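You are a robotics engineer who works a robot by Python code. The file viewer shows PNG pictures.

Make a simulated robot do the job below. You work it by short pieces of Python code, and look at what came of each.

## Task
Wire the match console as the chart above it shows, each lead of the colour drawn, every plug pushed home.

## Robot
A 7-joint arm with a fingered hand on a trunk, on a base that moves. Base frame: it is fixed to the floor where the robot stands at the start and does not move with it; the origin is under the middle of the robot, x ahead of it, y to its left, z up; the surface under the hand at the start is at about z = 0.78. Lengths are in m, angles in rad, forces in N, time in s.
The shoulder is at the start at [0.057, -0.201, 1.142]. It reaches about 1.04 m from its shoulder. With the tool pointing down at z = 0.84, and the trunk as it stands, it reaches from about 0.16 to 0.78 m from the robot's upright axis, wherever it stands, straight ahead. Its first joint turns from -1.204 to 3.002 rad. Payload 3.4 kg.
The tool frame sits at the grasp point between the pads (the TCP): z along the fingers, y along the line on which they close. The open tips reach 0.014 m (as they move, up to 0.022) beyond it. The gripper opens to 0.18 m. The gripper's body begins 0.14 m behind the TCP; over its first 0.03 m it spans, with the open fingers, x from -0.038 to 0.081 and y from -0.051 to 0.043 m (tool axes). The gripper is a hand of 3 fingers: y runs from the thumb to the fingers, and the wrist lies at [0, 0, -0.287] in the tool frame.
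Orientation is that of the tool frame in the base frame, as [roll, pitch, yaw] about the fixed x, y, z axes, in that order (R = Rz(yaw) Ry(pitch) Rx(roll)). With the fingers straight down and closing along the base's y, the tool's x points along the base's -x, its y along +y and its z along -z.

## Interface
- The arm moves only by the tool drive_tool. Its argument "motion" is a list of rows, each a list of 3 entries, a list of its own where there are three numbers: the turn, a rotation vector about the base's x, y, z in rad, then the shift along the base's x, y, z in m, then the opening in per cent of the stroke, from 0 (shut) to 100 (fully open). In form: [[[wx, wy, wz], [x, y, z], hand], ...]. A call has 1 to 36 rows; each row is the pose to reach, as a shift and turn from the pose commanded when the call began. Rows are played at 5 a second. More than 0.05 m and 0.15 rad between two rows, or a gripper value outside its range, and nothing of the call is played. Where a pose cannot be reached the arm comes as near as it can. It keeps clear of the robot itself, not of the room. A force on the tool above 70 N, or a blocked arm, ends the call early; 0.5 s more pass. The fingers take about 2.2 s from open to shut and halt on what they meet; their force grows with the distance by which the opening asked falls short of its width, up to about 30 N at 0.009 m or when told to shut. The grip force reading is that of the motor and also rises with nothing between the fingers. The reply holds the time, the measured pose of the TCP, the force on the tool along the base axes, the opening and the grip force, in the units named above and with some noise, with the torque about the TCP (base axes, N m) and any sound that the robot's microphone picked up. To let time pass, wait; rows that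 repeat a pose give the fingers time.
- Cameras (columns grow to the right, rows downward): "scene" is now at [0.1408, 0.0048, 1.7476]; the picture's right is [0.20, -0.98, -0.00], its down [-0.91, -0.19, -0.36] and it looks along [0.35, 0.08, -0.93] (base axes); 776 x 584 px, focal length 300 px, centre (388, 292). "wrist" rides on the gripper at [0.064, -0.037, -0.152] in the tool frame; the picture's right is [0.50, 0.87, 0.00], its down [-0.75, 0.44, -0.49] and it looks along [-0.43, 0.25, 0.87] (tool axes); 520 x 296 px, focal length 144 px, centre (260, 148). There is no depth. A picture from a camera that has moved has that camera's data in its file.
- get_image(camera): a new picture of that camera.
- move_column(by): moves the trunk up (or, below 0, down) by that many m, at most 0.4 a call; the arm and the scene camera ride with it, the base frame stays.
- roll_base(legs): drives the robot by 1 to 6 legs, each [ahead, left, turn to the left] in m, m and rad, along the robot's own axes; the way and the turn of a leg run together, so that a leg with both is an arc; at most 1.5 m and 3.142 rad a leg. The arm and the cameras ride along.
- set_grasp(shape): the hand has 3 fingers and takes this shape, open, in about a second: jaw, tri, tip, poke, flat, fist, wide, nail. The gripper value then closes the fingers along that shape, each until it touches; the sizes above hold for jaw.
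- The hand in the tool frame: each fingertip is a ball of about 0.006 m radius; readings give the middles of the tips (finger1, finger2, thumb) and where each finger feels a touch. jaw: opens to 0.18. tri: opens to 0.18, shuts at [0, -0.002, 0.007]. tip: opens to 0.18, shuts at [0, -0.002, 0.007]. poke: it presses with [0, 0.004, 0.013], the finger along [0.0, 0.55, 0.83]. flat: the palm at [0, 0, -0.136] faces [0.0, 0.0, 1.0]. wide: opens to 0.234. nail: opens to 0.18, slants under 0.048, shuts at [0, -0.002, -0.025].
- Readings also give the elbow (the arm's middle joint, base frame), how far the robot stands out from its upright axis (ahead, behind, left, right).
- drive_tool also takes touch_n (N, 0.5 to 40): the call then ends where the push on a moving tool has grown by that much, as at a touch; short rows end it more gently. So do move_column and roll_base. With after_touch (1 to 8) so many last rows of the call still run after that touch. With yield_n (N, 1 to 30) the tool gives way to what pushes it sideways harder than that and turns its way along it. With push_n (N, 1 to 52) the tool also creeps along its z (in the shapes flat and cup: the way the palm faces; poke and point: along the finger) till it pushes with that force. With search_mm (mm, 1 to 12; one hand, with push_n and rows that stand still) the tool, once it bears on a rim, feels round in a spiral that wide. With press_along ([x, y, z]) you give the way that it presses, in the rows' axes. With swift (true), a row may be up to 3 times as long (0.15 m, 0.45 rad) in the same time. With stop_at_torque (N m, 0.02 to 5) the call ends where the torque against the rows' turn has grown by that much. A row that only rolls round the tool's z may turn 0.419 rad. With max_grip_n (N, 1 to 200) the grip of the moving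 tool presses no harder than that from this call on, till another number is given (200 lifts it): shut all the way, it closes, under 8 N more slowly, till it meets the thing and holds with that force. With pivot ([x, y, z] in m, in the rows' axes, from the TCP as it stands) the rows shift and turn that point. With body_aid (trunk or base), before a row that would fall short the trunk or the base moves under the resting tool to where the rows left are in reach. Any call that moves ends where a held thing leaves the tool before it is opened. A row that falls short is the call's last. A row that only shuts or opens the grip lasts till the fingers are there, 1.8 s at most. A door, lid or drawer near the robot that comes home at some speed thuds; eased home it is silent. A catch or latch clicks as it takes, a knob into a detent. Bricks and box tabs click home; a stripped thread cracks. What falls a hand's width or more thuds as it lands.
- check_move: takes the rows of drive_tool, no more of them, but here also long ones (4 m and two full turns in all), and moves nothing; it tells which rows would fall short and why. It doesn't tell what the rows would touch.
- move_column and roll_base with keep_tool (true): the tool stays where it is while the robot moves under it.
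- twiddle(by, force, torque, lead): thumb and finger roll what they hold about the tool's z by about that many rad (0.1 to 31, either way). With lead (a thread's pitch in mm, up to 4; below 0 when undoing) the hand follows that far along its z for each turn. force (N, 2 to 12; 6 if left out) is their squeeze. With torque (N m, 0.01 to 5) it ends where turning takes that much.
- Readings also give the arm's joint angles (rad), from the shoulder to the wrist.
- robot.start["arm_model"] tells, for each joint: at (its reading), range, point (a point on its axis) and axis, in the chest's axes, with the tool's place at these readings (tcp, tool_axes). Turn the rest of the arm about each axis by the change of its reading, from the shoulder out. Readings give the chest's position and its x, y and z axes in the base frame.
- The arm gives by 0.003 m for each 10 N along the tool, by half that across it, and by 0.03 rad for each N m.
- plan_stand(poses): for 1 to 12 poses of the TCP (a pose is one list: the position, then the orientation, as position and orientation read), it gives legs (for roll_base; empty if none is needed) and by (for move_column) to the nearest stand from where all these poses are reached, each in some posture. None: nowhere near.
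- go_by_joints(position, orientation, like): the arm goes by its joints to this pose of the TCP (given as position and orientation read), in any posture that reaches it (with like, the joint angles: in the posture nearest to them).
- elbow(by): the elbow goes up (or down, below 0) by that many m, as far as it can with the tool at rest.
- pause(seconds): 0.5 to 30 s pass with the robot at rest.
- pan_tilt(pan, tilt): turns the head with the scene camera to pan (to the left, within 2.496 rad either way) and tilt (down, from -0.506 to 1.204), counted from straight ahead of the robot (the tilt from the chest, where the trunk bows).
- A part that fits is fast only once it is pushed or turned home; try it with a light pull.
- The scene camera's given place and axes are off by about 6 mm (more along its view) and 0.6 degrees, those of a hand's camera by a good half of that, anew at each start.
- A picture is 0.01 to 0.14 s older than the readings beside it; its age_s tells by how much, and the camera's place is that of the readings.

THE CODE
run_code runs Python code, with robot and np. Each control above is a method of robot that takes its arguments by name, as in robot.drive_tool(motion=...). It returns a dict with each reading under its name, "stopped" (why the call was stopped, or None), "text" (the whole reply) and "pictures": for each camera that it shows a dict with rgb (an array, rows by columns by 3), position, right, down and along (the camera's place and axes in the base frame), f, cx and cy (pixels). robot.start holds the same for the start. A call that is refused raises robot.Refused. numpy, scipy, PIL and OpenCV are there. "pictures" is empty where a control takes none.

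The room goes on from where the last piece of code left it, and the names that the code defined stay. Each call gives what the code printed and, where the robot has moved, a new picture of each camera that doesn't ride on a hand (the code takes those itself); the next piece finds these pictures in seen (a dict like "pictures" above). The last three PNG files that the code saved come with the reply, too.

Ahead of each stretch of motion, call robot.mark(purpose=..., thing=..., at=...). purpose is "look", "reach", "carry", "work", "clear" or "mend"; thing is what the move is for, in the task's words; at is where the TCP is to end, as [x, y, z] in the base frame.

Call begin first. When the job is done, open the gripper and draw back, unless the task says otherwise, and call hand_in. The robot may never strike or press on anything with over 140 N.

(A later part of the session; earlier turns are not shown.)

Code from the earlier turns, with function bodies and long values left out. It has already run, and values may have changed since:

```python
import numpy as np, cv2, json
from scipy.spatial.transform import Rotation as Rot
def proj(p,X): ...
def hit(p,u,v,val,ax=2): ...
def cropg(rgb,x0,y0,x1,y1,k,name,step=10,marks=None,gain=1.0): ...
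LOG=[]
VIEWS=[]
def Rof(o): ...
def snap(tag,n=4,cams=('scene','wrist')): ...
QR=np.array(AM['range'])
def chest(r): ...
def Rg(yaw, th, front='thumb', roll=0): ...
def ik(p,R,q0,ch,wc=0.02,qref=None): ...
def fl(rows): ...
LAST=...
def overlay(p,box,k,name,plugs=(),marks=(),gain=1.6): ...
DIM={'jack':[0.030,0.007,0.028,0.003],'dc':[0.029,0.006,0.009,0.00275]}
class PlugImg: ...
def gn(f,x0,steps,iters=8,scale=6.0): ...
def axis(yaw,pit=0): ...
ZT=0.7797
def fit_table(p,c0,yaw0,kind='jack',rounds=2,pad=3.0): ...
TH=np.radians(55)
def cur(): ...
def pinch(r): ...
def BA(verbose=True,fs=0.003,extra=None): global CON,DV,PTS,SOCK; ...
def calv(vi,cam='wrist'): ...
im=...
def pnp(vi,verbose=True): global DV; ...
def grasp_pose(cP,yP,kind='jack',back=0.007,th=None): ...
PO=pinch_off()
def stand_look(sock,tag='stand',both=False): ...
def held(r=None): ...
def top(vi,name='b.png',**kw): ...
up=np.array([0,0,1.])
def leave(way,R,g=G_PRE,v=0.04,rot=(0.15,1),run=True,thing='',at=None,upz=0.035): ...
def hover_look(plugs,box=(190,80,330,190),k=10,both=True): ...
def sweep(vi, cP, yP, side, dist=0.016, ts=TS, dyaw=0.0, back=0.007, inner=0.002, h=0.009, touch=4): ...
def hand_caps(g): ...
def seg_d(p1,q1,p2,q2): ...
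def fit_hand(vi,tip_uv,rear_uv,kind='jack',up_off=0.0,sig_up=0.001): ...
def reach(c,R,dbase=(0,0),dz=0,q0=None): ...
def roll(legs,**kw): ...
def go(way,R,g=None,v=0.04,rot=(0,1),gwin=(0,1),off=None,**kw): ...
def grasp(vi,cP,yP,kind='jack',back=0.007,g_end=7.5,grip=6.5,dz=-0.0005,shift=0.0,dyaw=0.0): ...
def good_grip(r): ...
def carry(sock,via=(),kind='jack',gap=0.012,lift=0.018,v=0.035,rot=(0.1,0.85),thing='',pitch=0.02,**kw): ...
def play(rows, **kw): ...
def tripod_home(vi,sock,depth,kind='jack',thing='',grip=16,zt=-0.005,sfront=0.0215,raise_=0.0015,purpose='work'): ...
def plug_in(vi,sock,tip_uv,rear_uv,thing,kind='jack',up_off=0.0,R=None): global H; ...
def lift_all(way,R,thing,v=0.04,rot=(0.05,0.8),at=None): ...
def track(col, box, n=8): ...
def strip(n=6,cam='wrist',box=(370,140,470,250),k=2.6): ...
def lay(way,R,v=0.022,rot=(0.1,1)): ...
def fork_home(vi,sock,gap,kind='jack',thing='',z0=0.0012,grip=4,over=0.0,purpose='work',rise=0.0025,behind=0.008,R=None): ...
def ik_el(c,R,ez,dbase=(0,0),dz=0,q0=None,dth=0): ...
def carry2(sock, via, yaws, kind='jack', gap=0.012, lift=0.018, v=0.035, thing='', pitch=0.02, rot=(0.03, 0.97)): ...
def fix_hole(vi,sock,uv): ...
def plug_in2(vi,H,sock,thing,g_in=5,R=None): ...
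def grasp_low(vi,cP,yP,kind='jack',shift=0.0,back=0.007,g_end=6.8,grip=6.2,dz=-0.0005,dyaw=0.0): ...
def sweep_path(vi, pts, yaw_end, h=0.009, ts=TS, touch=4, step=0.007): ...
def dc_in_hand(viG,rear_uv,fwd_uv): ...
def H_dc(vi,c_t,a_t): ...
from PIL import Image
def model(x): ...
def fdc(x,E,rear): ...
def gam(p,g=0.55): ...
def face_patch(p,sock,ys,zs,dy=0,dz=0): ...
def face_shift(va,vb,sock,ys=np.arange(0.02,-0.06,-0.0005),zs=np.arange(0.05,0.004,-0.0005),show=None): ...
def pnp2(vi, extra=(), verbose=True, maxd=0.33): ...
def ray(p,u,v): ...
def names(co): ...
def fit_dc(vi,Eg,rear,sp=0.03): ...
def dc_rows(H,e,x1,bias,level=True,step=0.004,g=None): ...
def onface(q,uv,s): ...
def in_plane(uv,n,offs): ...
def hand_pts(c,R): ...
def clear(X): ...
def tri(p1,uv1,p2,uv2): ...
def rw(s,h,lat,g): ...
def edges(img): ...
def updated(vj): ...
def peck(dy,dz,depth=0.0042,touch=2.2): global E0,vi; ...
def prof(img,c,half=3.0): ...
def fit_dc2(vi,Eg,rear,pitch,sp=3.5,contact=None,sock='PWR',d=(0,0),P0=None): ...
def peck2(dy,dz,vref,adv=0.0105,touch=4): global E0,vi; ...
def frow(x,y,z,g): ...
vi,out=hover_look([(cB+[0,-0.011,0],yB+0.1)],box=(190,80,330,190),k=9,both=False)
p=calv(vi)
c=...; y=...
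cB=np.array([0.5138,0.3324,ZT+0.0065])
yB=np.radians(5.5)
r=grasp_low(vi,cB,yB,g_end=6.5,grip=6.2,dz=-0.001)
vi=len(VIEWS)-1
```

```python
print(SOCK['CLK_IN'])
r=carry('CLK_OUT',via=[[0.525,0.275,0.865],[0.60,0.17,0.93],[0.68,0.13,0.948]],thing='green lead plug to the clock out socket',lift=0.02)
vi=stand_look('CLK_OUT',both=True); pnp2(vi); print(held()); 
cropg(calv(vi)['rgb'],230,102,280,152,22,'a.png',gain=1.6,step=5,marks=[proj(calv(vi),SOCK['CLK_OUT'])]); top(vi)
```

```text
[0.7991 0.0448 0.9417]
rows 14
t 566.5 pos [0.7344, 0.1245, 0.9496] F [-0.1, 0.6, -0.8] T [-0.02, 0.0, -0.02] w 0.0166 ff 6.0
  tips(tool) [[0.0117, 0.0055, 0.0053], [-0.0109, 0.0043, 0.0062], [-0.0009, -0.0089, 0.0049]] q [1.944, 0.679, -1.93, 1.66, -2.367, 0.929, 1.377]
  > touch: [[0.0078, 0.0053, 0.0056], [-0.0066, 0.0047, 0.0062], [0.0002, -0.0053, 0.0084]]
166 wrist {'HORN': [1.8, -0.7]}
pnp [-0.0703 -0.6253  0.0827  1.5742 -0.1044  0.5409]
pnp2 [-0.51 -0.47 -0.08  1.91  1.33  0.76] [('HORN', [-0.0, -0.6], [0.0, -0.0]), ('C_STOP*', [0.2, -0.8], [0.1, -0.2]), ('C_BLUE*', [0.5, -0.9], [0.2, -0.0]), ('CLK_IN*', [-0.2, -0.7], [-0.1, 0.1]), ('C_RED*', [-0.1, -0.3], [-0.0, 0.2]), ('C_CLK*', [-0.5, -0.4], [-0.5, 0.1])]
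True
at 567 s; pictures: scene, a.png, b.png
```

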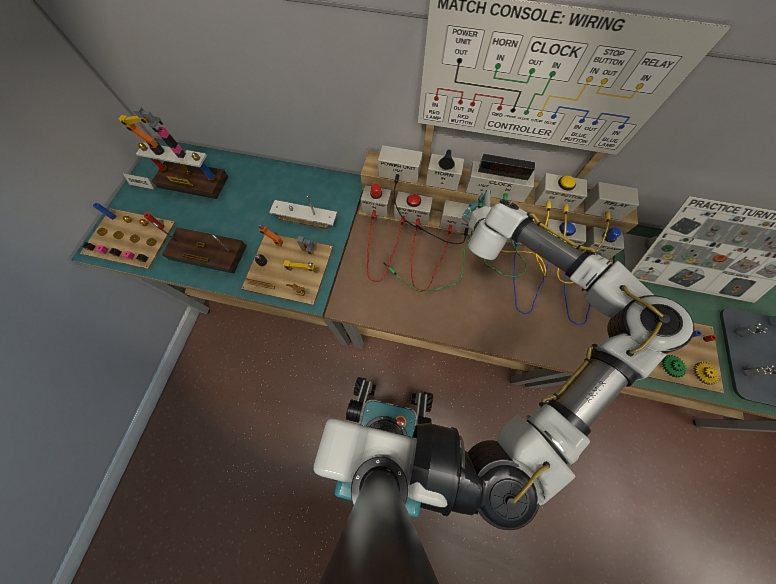

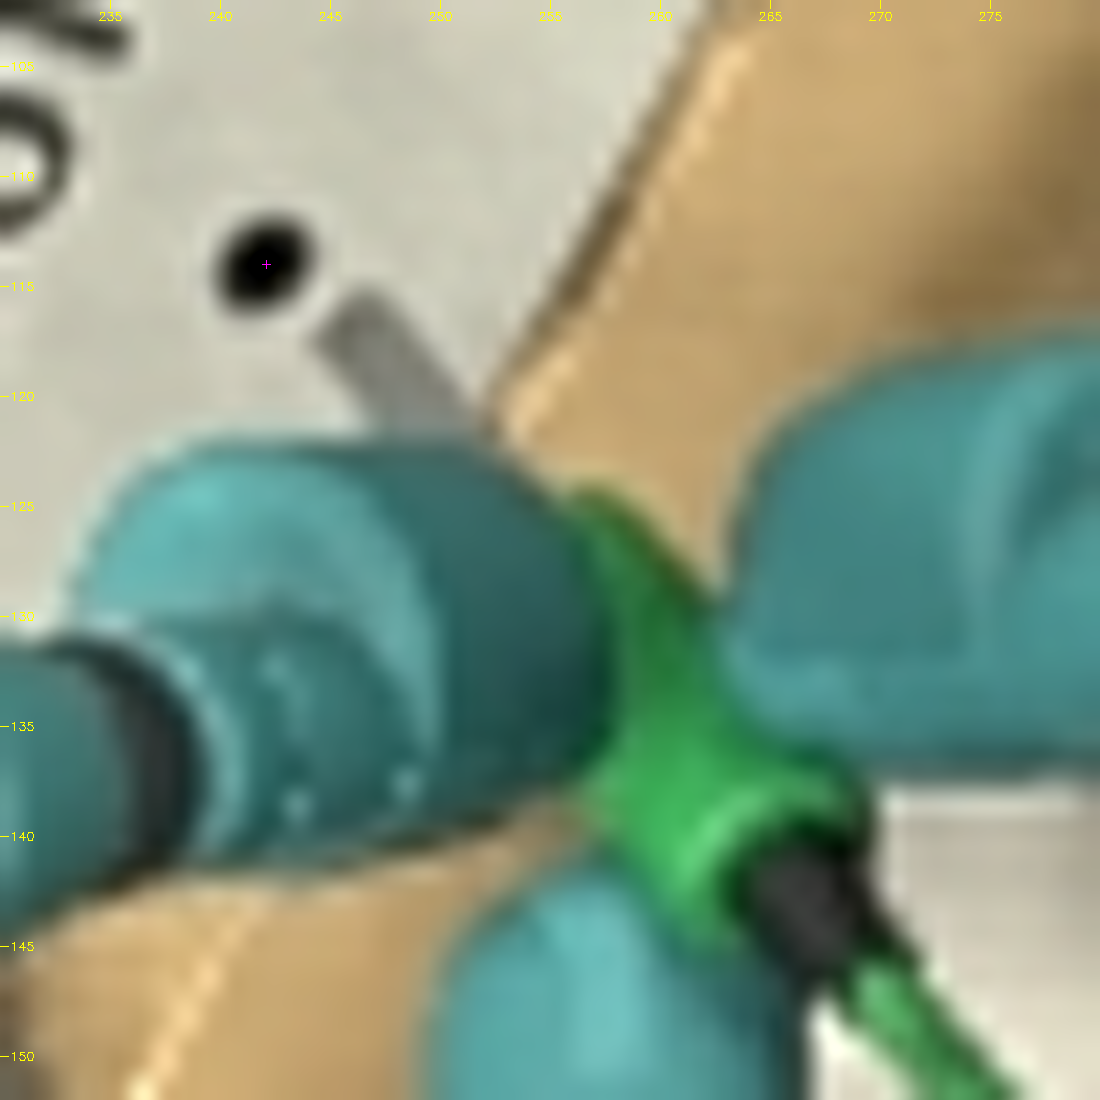

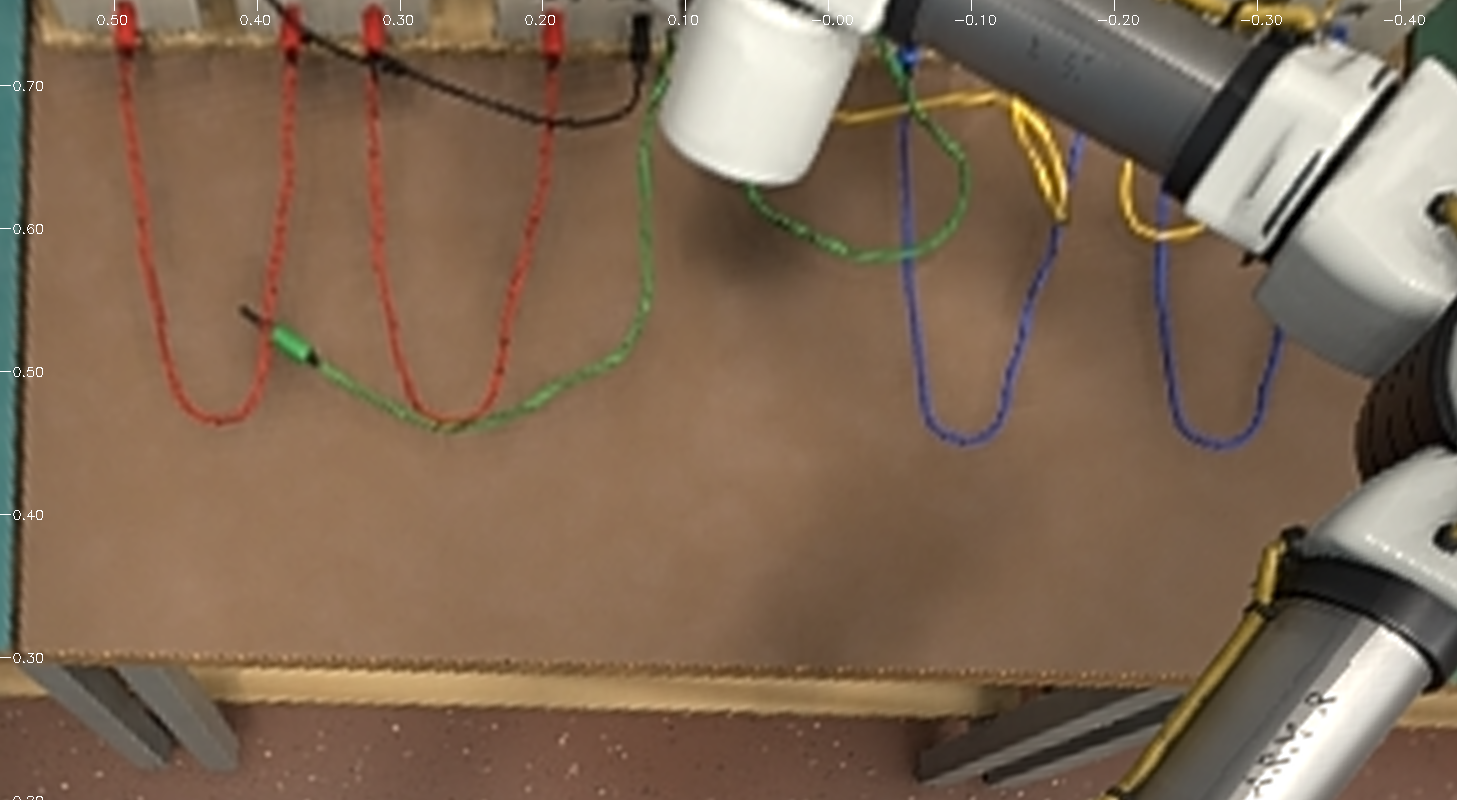

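```python
H=fit_hand(vi,(246.5,117.5),(265.2,141.7))
vi=plug_in2(vi,H,'CLK_OUT','green lead plug into the clock out socket',g_in=4.5)
```

```text
yaw-con -1.1 pitch 0.2 pinch from front 0.0218 res [-0.2 -0.2 -0.2 -0.1  0.2  0.  -0.   0.2 -0.1]
tip - socket [-11.2  -2.4   0.6]
t 568.8 pos [0.7592, 0.1263, 0.9513] F [-6.2, -0.3, 1.1] T [0.0, 0.07, 0.01] w 0.0163 ff 8.1
  tips(tool) [[0.0107, 0.0058, 0.0058], [-0.0113, 0.0047, 0.0062], [-0.0002, -0.0065, 0.0041]] q [1.923, 0.651, -1.92, 1.56, -2.328, 0.866, 1.304]
  > touch: [[0.0072, 0.0044, 0.006], [-0.0074, 0.0053, 0.0058], [0.0001, -0.0033, 0.0071]]
tip now [12.9  1.   0.1]
t 576.3 pos [0.7425, 0.1265, 0.9524] F [-3.0, -0.2, 0.8] T [0.0, 0.05, -0.02] w 0.0068 ff 4.0
  tips(tool) [[0.0058, 0.0029, 0.0055], [-0.0059, 0.0031, 0.0062], [0.0002, -0.0055, 0.0063]] q [1.962, 0.674, -1.944, 1.634, -2.337, 0.892, 1.346]
  > touch: [[0.0036, 0.004, 0.012], [-0.0035, 0.0042, 0.01], -]
[[-55.3, -5.2, 5.2], [-55.0, 6.5, 4.7], [-50.0, 0.4, 11.8]]
t 578.5 pos [0.7642, 0.1266, 0.9578] F [-19.1, -1.2, 2.4] T [-0.02, 0.21, 0.01] w 0.0067 ff 4.4
  tips(tool) [[0.0056, 0.0065, 0.0058], [-0.0055, 0.0059, 0.0058], [0.0005, -0.004, 0.0061]] q [1.948, 0.639, -1.932, 1.524, -2.265, 0.848, 1.258]
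  > touch: [[0.0059, 0.0055, 0.0131], [-0.0057, 0.0052, 0.0132], -]
  > heard: snap
[[-35.5, -4.5, 7.4], [-35.3, 6.6, 8.0], [-29.3, 0.7, 15.9]] SNAP
fork by picture [-35.1   0.5   5.7]
at 580 s; pictures: scene, a.png, b.png
```

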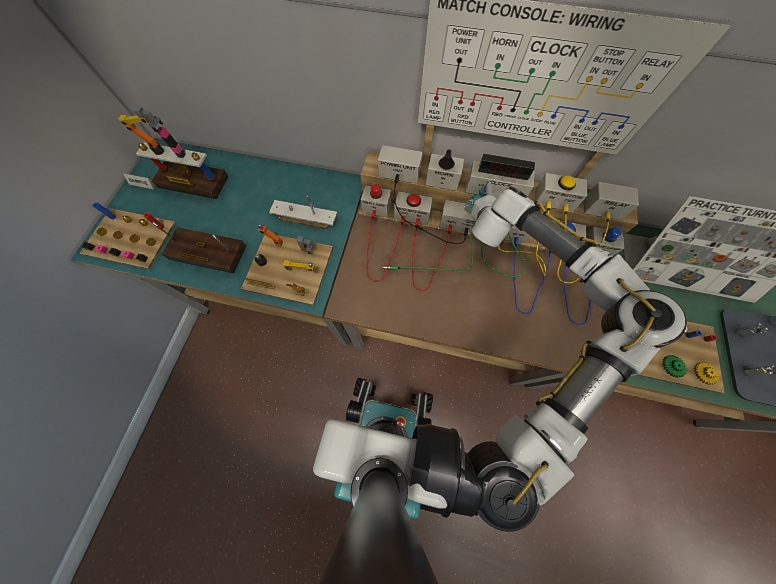

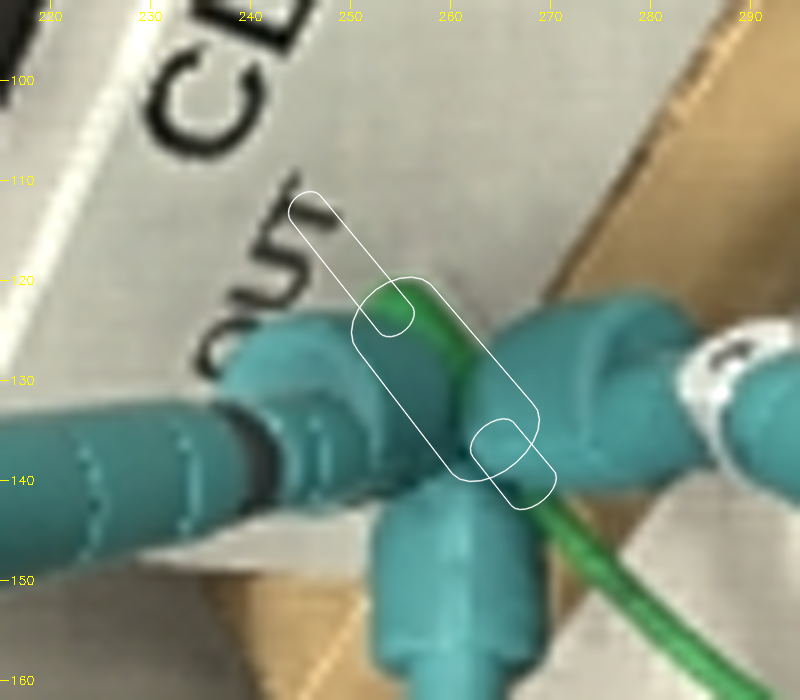

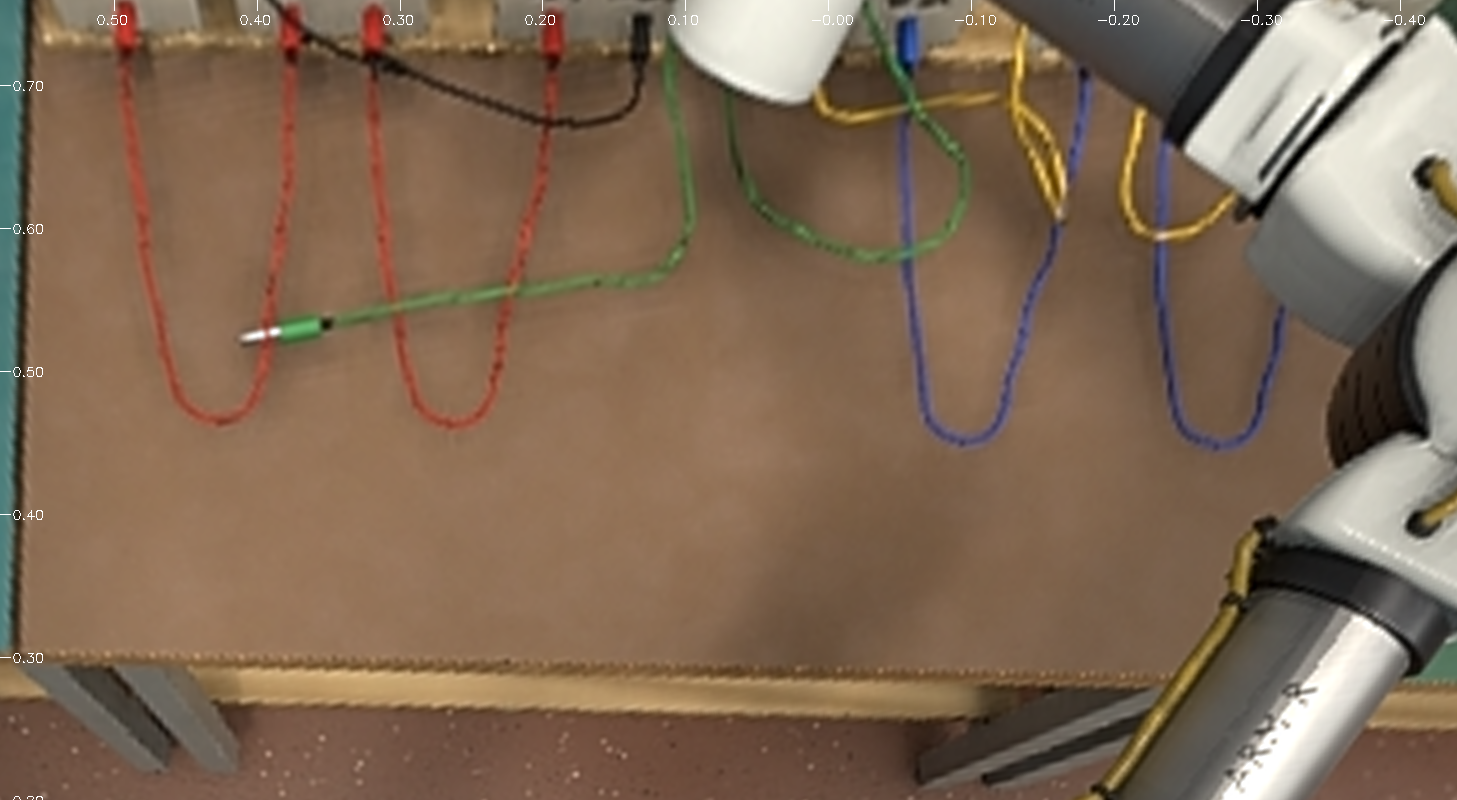

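```python
v=snap('last',6,cams=('wrist','scene')); vi=len(VIEWS)-1; pnp(vi,False)
top(vi,name='b.png',x0=0.62,y0=0.48,w=0.40,h=0.20,res=0.0003)
p=calv(vi,'scene')
c,y,e=fit_table(p,np.array([0.53,0.371,ZT+0.007]),np.radians(100),'jack',rounds=3); print(c,np.degrees(y),e)
pw=calv(vi); print(proj(pw,c))
im=gam(pw['rgb']) if callable(gam) else pw['rgb']
from PIL import Image
Image.fromarray(np.asarray(im).astype(np.uint8)).resize((1560,888),Image.LANCZOS).save('a.png')
```

```text
[0.5301 0.3705 0.7867] 100.85434065915732 10.342432016803254
[324.1434 335.7595]
Traceback (most recent call last):
  File "code234", line 6, in <module>
    im=gam(pw['rgb']) if callable(gam) else pw['rgb']
       ~~~^^^^^^^^^^^
  File "code177", line 2, in gam
    f=p['f32'] if 'f32' in p else p['rgb'].astype(float)
                                  ~^^^^^^^
IndexError: only integers, slices (`:`), ellipsis (`...`), numpy.newaxis (`None`) and integer or boolean arrays are valid indices
at 583 s; pictures: b.png
```

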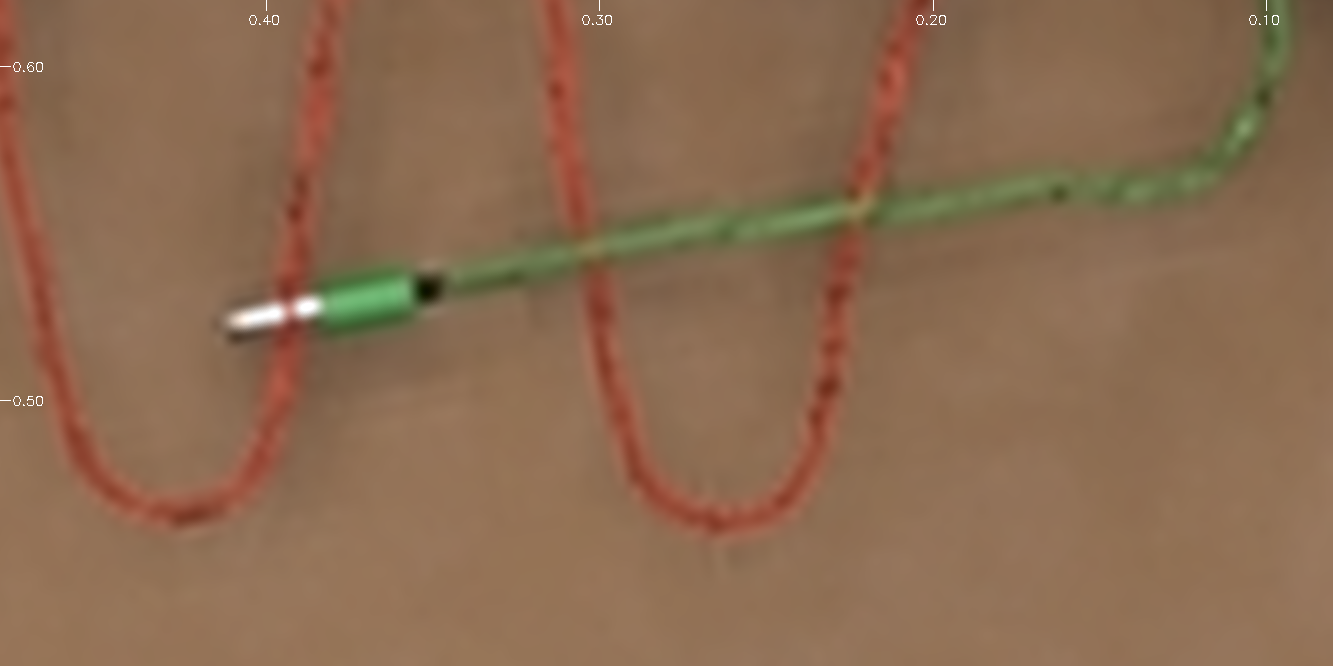

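```python
for i,(rows,kw,r) in enumerate(LOG):
    if 'orientation' in r:
        z=Rof(r['orientation'])[:,2]; yw=np.degrees(np.arctan2(z[1],z[0]))
        if yw>70 and r['position'][2]<0.83: print(i,round(yw),r['position'],r['joint angles'],r['robot x, y, heading'],r['elbow'],r['chest position'],r['stopped'])
print(QR.tolist()); print(LAST['joint angles'])
```

```text
121 104 [0.4929, 0.0081, 0.8224] [1.393, 0.538, -1.712, 1.398, -0.721, 0.846, -1.491] [-0.0554, -0.1237, -0.007] [0.3311, -0.4994, 1.0505] [-0.0145, -0.1278, 1.1554] None
122 108 [0.4964, 0.0103, 0.7972] [1.37, 0.478, -1.719, 1.288, -0.717, 0.93, -1.569] [-0.0555, -0.1236, -0.007] [0.3342, -0.4761, 1.0434] [-0.0145, -0.1276, 1.1554] None
[[-1.15192, 2.96706], [-0.40143, 2.56563], [-2.56563, 2.56563], [0.03491, 2.51327], [-2.86234, 2.86234], [-2.00713, 2.00713], [-3.00197, 3.00197]]
[1.948, 0.639, -1.932, 1.524, -2.265, 0.848, 1.258]
at 583 s; pictures: none, as the robot has not moved
```

```python
cA=np.array([0.5301,0.3705,ZT+0.007]); yA=np.radians(100.5)
Rh=Rg(yA,TH); hovA=grasp_pose(cA,yA)[0]+[0,0,0.030]
way=[[0.66,0.15,0.975],[0.56,0.27,0.92],hovA+[0.003,-0.015,0.035],hovA]
rows=leave(way,Rh,run=False,upz=0.04,rot=(0.12,0.92)); print(len(rows))
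print(robot.check_move(motion=fl(rows))['text'])
# my own joint tracking along it
def track(rows,q0,ch,p0,R0):
    q=np.array(q0); out=[]
    for w,d,g in rows:
        q,e=ik(p0+np.array(d),Rot.from_rotvec(w).as_matrix()@R0,q,ch,wc=0.05,qref=q); out.append(np.r_[q,e])
    return np.array(out)
p0,R0=cur(); T=track(rows,LAST['joint angles'],chest(LAST),p0,R0); print(np.round(T,2))
```

```text
23
every row is in reach
fingertips at the last pose, as now bent (base frame): [[0.536, 0.364, 0.816], [0.524, 0.362, 0.816], [0.529, 0.368, 0.824]]
[[ 1.95  0.66 -1.93  1.56 -2.27  0.86  1.27  0.  ]
 [ 1.96  0.68 -1.93  1.6  -2.28  0.88  1.29  0.  ]
 [ 2.01  0.7  -1.92  1.63 -2.23  0.91  1.26  0.  ]
 [ 2.04  0.75 -1.92  1.74 -2.24  0.93  1.27  0.  ]
 [ 2.05  0.82 -1.94  1.86 -2.25  0.88  1.23  0.  ]
 [ 2.06  0.88 -1.95  1.91 -2.22  0.79  1.15  0.  ]
 [ 2.07  0.92 -1.98  1.93 -2.17  0.69  1.03  0.  ]
 [ 2.09  0.95 -2.02  1.92 -2.08  0.58  0.88  0.  ]
 [ 2.1   0.97 -2.07  1.91 -1.95  0.48  0.68  0.  ]
 [ 2.08  0.99 -2.1   1.88 -1.75  0.39  0.4   0.  ]
 [ 1.99  1.02 -2.04  1.85 -1.51  0.37  0.05  0.  ]
 [ 1.87  1.03 -1.94  1.83 -1.31  0.39 -0.26  0.  ]
 [ 1.76  1.03 -1.85  1.8  -1.15  0.44 -0.51  0.  ]
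 [ 1.67  1.02 -1.77  1.76 -1.03  0.51 -0.72  0.  ]
 [ 1.61  0.99 -1.71  1.72 -0.94  0.58 -0.88  0.  ]
 [ 1.56  0.95 -1.67  1.66 -0.87  0.66 -1.02  0.  ]
 [ 1.52  0.9  -1.64  1.6  -0.81  0.75 -1.14  0.  ]
 [ 1.5   0.85 -1.62  1.53 -0.77  0.83 -1.24  0.  ]
 [ 1.48  0.78 -1.62  1.46 -0.74  0.91 -1.34  0.  ]
 [ 1.45  0.7  -1.62  1.38 -0.72  0.98 -1.43  0.  ]
 [ 1.42  0.63 -1.63  1.31 -0.72  1.01 -1.49  0.  ]
 [ 1.38  0.6  -1.64  1.29 -0.73  0.98 -1.52  0.  ]
 [ 1.36  0.59 -1.64  1.28 -0.73  0.97 -1.53  0.  ]]
at 585 s; pictures: scene
```

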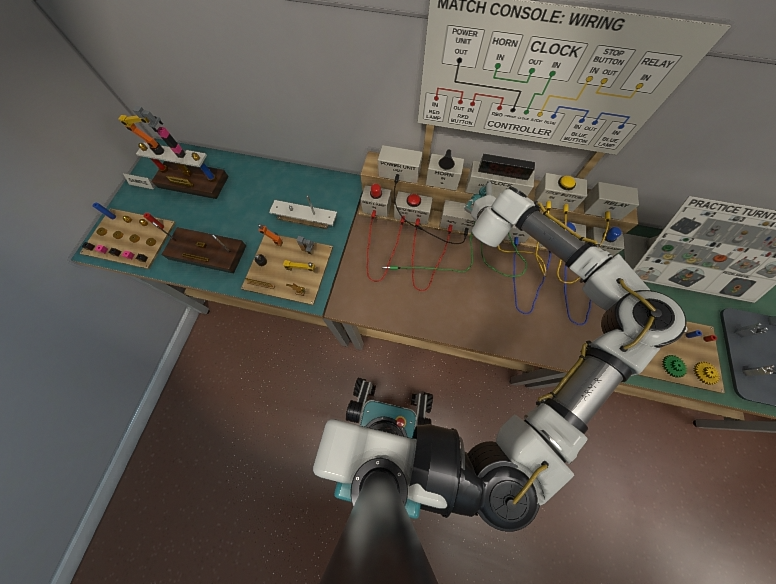

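```python
r=leave(way,Rh,upz=0.04,rot=(0.12,0.92),thing='green lead plug for the horn socket')
vi,out=hover_look([(cA,yA)],box=(190,80,330,190),k=9)
top(vi)
```

```text
t 592.5 pos [0.5312, 0.3605, 0.8246] F [1.0, 0.0, 0.4] T [0.01, -0.01, 0.02] w 0.029 ff 0.0
  tips(tool) [[0.0181, 0.0098, 0.0073], [-0.0182, 0.0102, 0.0072], [0.0005, -0.0203, 0.0069]] q [1.381, 0.583, -1.656, 1.274, -0.707, 0.958, -1.55]
170 wrist {}
no holes seen
[0.5274 0.371  0.7867] 98.29573904626437 11.341310459902274
at 593 s; pictures: scene, a.png, b.png
```

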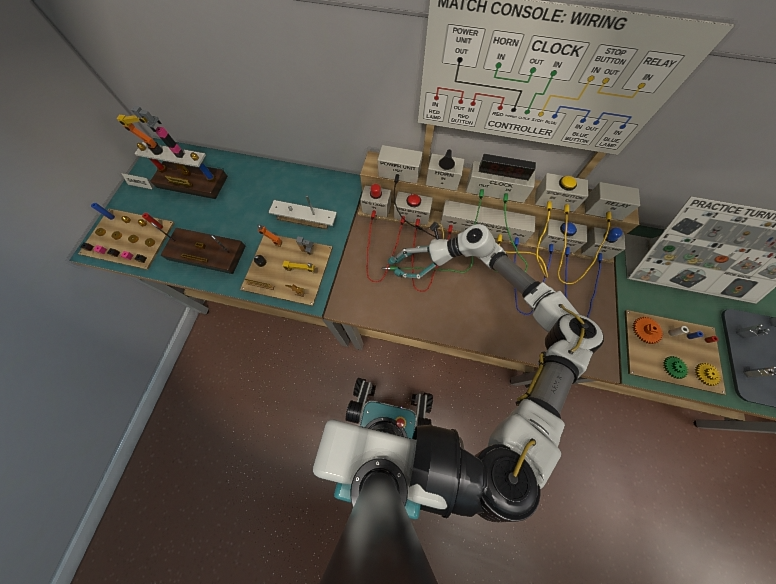

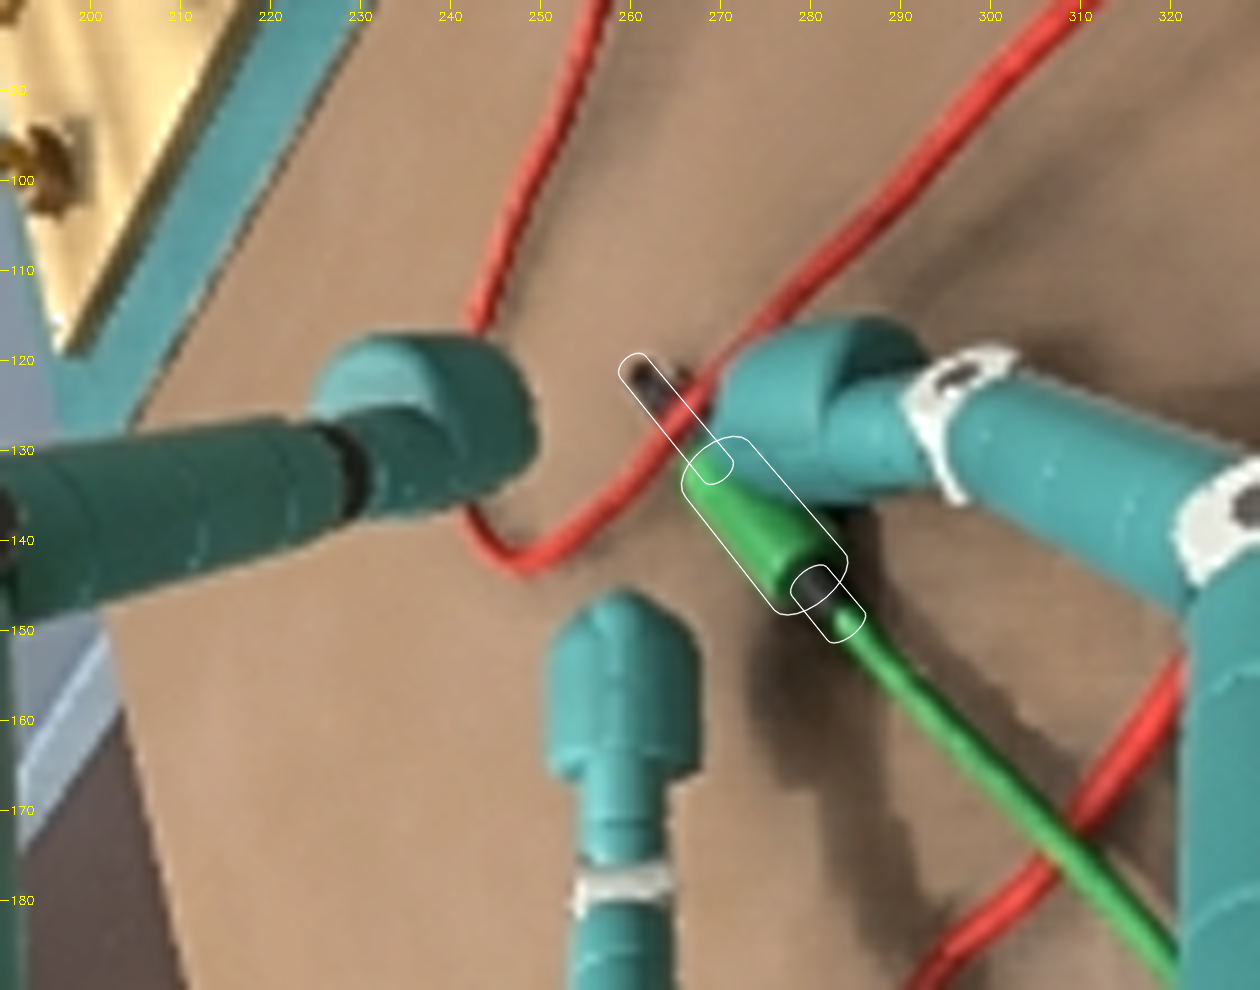

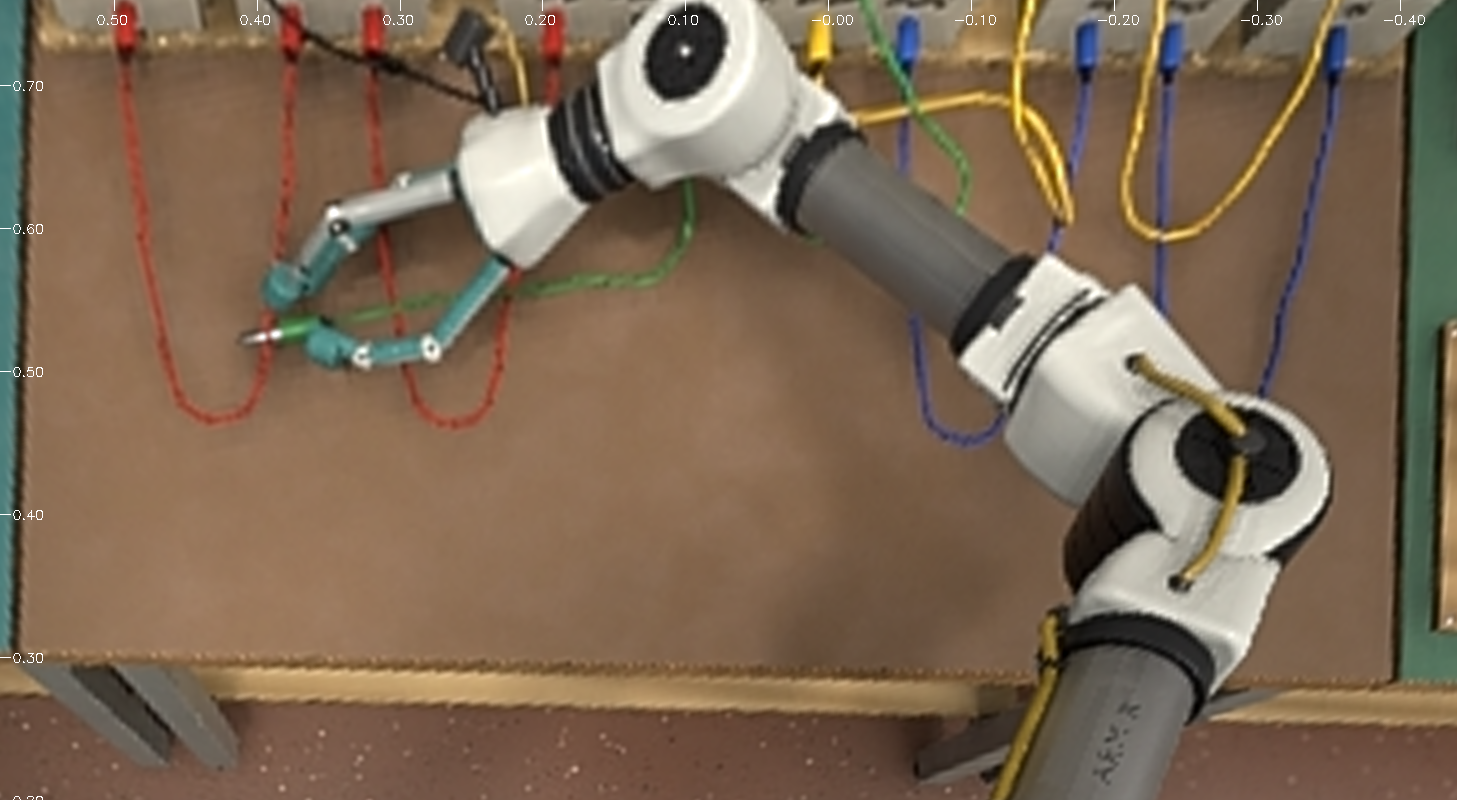

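```python
c,y,_=out[0]; p=calv(vi); ps=calv(vi-1,'scene')
def res(x):
    a=axis(x[3],x[4]); return np.r_[PI1.res(x[:3],a),PI2.res(x[:3],a)*0.6]
x=np.r_[c,y,0.0]
for k in range(3):
    PI1=PlugImg(p,x[:3],axis(x[3],x[4]),'jack',pad=3.0); PI2=PlugImg(ps,x[:3],axis(x[3],x[4]),'jack',pad=3.0)
    x,e=gn(res,x,[4e-4,4e-4,4e-4,0.015,0.015]); print(x[:3],np.degrees(x[3:]),e)
overlay(p,(250,110,300,160),20,'a.png',[(c,axis(y),'jack')])
for uv in [(261.3,122),(279.5,144.5),(283,148.6),(295,161),(309,174.5)]: print(uv,np.round(hit(p,*uv,ZT+0.007),4))
```

```text
[0.5284 0.3701 0.7878] [99.3393 -2.0662] 9.937936813760503
[0.5284 0.3701 0.7878] [99.3393 -2.0662] 9.944871230265658
[0.5284 0.3701 0.7878] [99.3393 -2.0662] 9.944871230265658
(261.3, 122) [0.5215 0.4112 0.7867]
(279.5, 144.5) [0.529  0.3578 0.7867]
(283, 148.6) [0.5304 0.3493 0.7867]
(295, 161) [0.5359 0.3249 0.7867]
(309, 174.5) [0.542  0.3015 0.7867]
at 593 s; pictures: a.png
```

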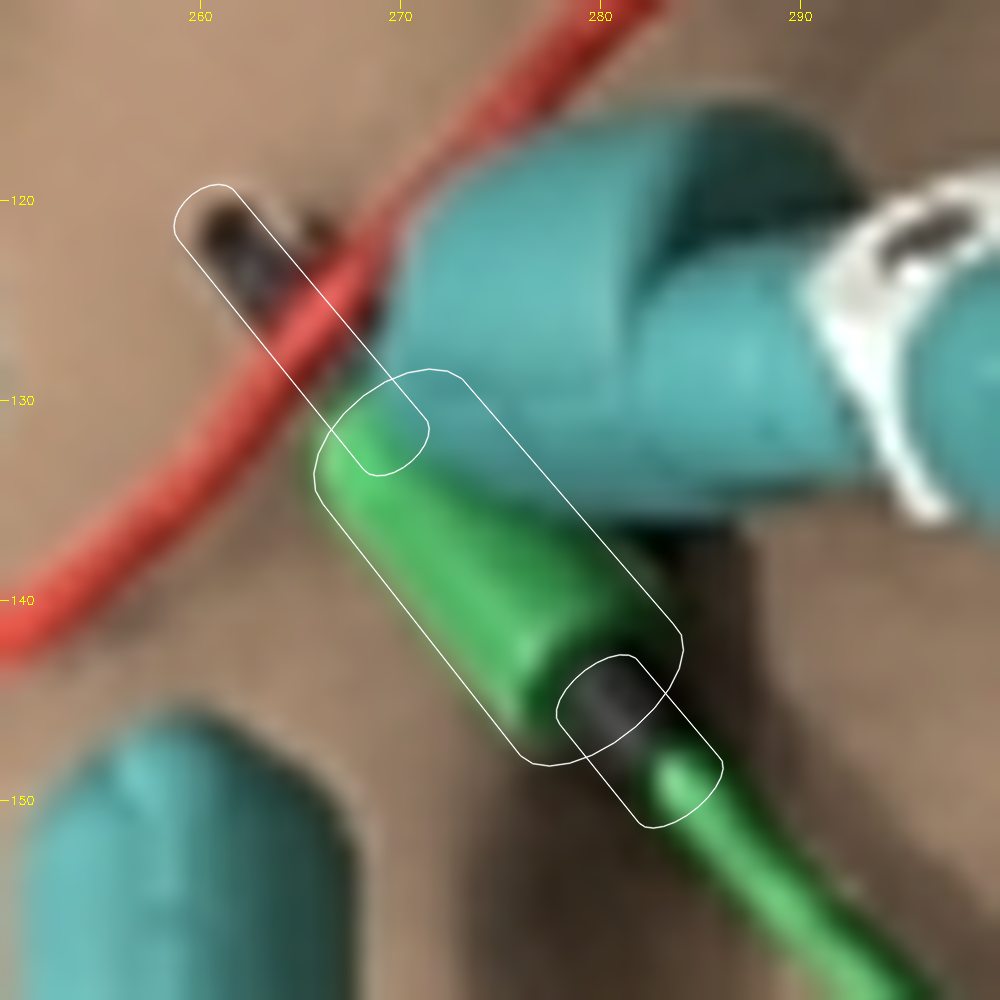

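```python
cA=np.array([0.5279,0.3708,ZT+0.007]); yA=np.radians(99.0)
robot.mark(purpose='reach',thing='green lead plug for the horn socket',at=list(map(float,grasp_pose(cA,yA)[0]-Rg(yA,TH)@PO)))
r=grasp(vi,cA,yA,g_end=6.5,grip=6.2,dz=-0.0008)
print(good_grip(r))
v=snap('g',3,cams=('wrist',)); vi=len(VIEWS)-1; pnp(vi,False); cropg(calv(vi)['rgb'],215,92,305,172,11,'a.png',gain=1.3,step=10)
```

```text
t 594.8 pos [0.5303, 0.3634, 0.7951] F [-0.2, 0.5, 0.8] T [-0.02, 0.01, 0.0] w 0.0195 ff 5.8
  tips(tool) [[0.0123, 0.0045, 0.0059], [-0.0112, 0.0042, 0.0064], [0.0002, -0.0108, 0.0045]] q [1.346, 0.571, -1.679, 1.26, -0.703, 0.909, -1.566]
  > mean force: [0.11, -0.09, 0.01]
  > touch: [[0.0072, 0.0041, 0.0051], [-0.0067, 0.004, 0.0065], -]
 tips z [ 8.3  8.3 21.7]
  span 0.0235 contact below tip centre -0.0004
True
no holes seen
at 595 s; pictures: scene, a.png
```

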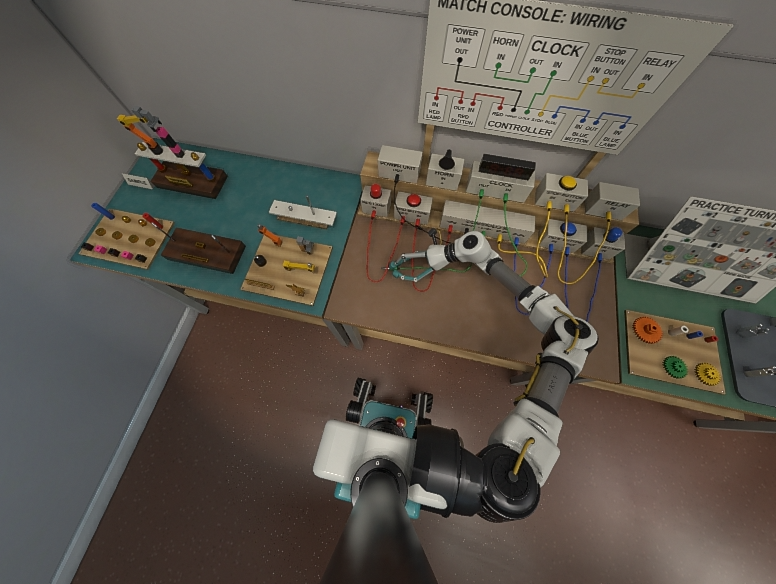

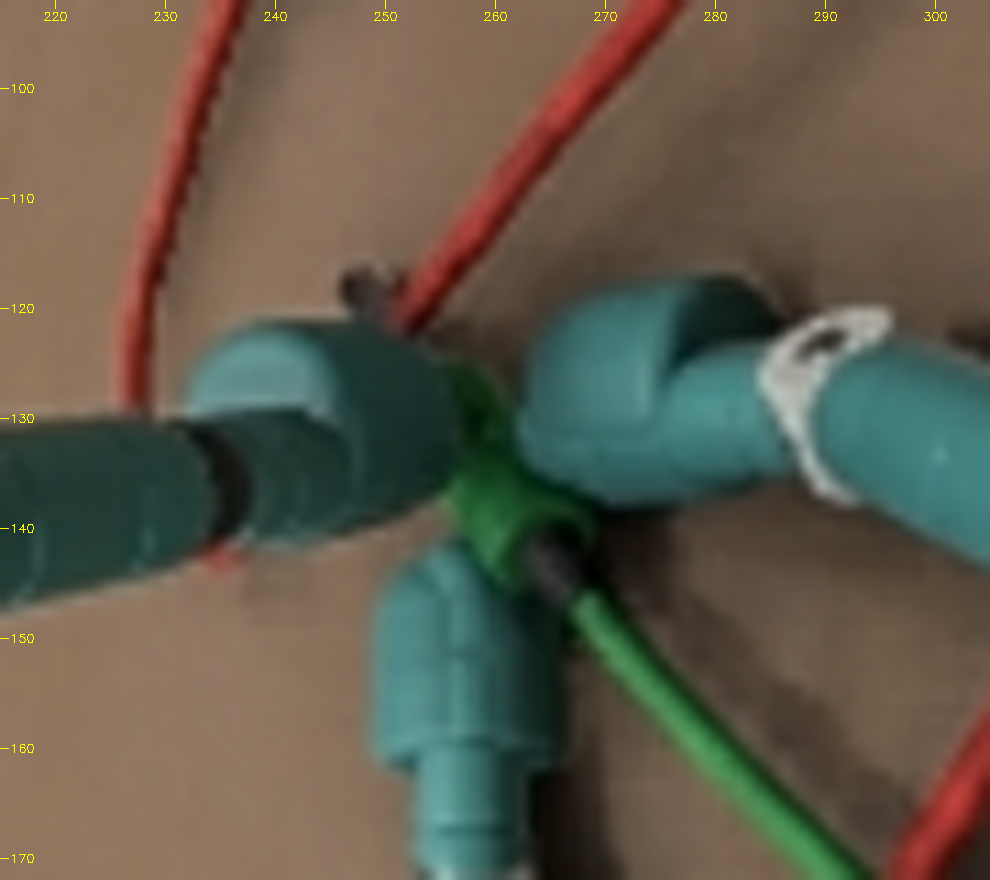

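```python
p0,R0=cur(); c0=p0+R0@pinch(LAST); aA=axis(yA)
via=[c0-aA*0.014+up*0.0015,c0-aA*0.029+up*0.005,[0.546,0.322,0.832],[0.59,0.295,0.902],[0.675,0.265,0.948]]
r=carry2('HORN',via,[(0.106,85),(0.484,45),(0.92,3)],lift=0,v=0.03,thing='green lead plug to the horn socket')
vi=stand_look('HORN',both=True); pnp2(vi); print(held())
cropg(calv(vi)['rgb'],230,102,280,152,22,'a.png',gain=1.6,step=5,marks=[proj(calv(vi),SOCK['HORN'])]); top(vi)
```

```text
rows 21
t 599.9 pos [0.7374, 0.262, 0.9481] F [0.1, -0.1, -0.4] T [-0.01, 0.01, 0.02] w 0.0137 ff 6.7
  tips(tool) [[0.011, 0.0041, 0.0071], [-0.0112, 0.0042, 0.0064], [0.0004, -0.0085, 0.0054]] q [1.738, 0.429, -1.634, 1.555, -2.459, 1.189, 1.346]
  > touch: [[0.0069, 0.0043, 0.0056], [-0.0067, 0.0039, 0.0061], [-0.0001, -0.0042, 0.0079]]
172 wrist {'HORN': [1.0, 1.5]}
pnp [ 1.1489 -0.3444  0.0432  0.6519  2.0891  0.582 ]
pnp2 [ 1.28 -0.5   0.4   0.31  0.6   1.56] [('HORN', [1.1, -0.3], [0.1, 0.0]), ('RB_OUT*', [0.5, -0.3], [-0.1, -0.0]), ('RB_IN*', [-0.0, 0.0], [-0.7, 0.3]), ('C_RED*', [0.9, -0.5], [0.1, -0.3]), ('C_CLK*', [1.1, -0.1], [-0.0, -0.0])]
True
at 600 s; pictures: scene, a.png, b.png
```

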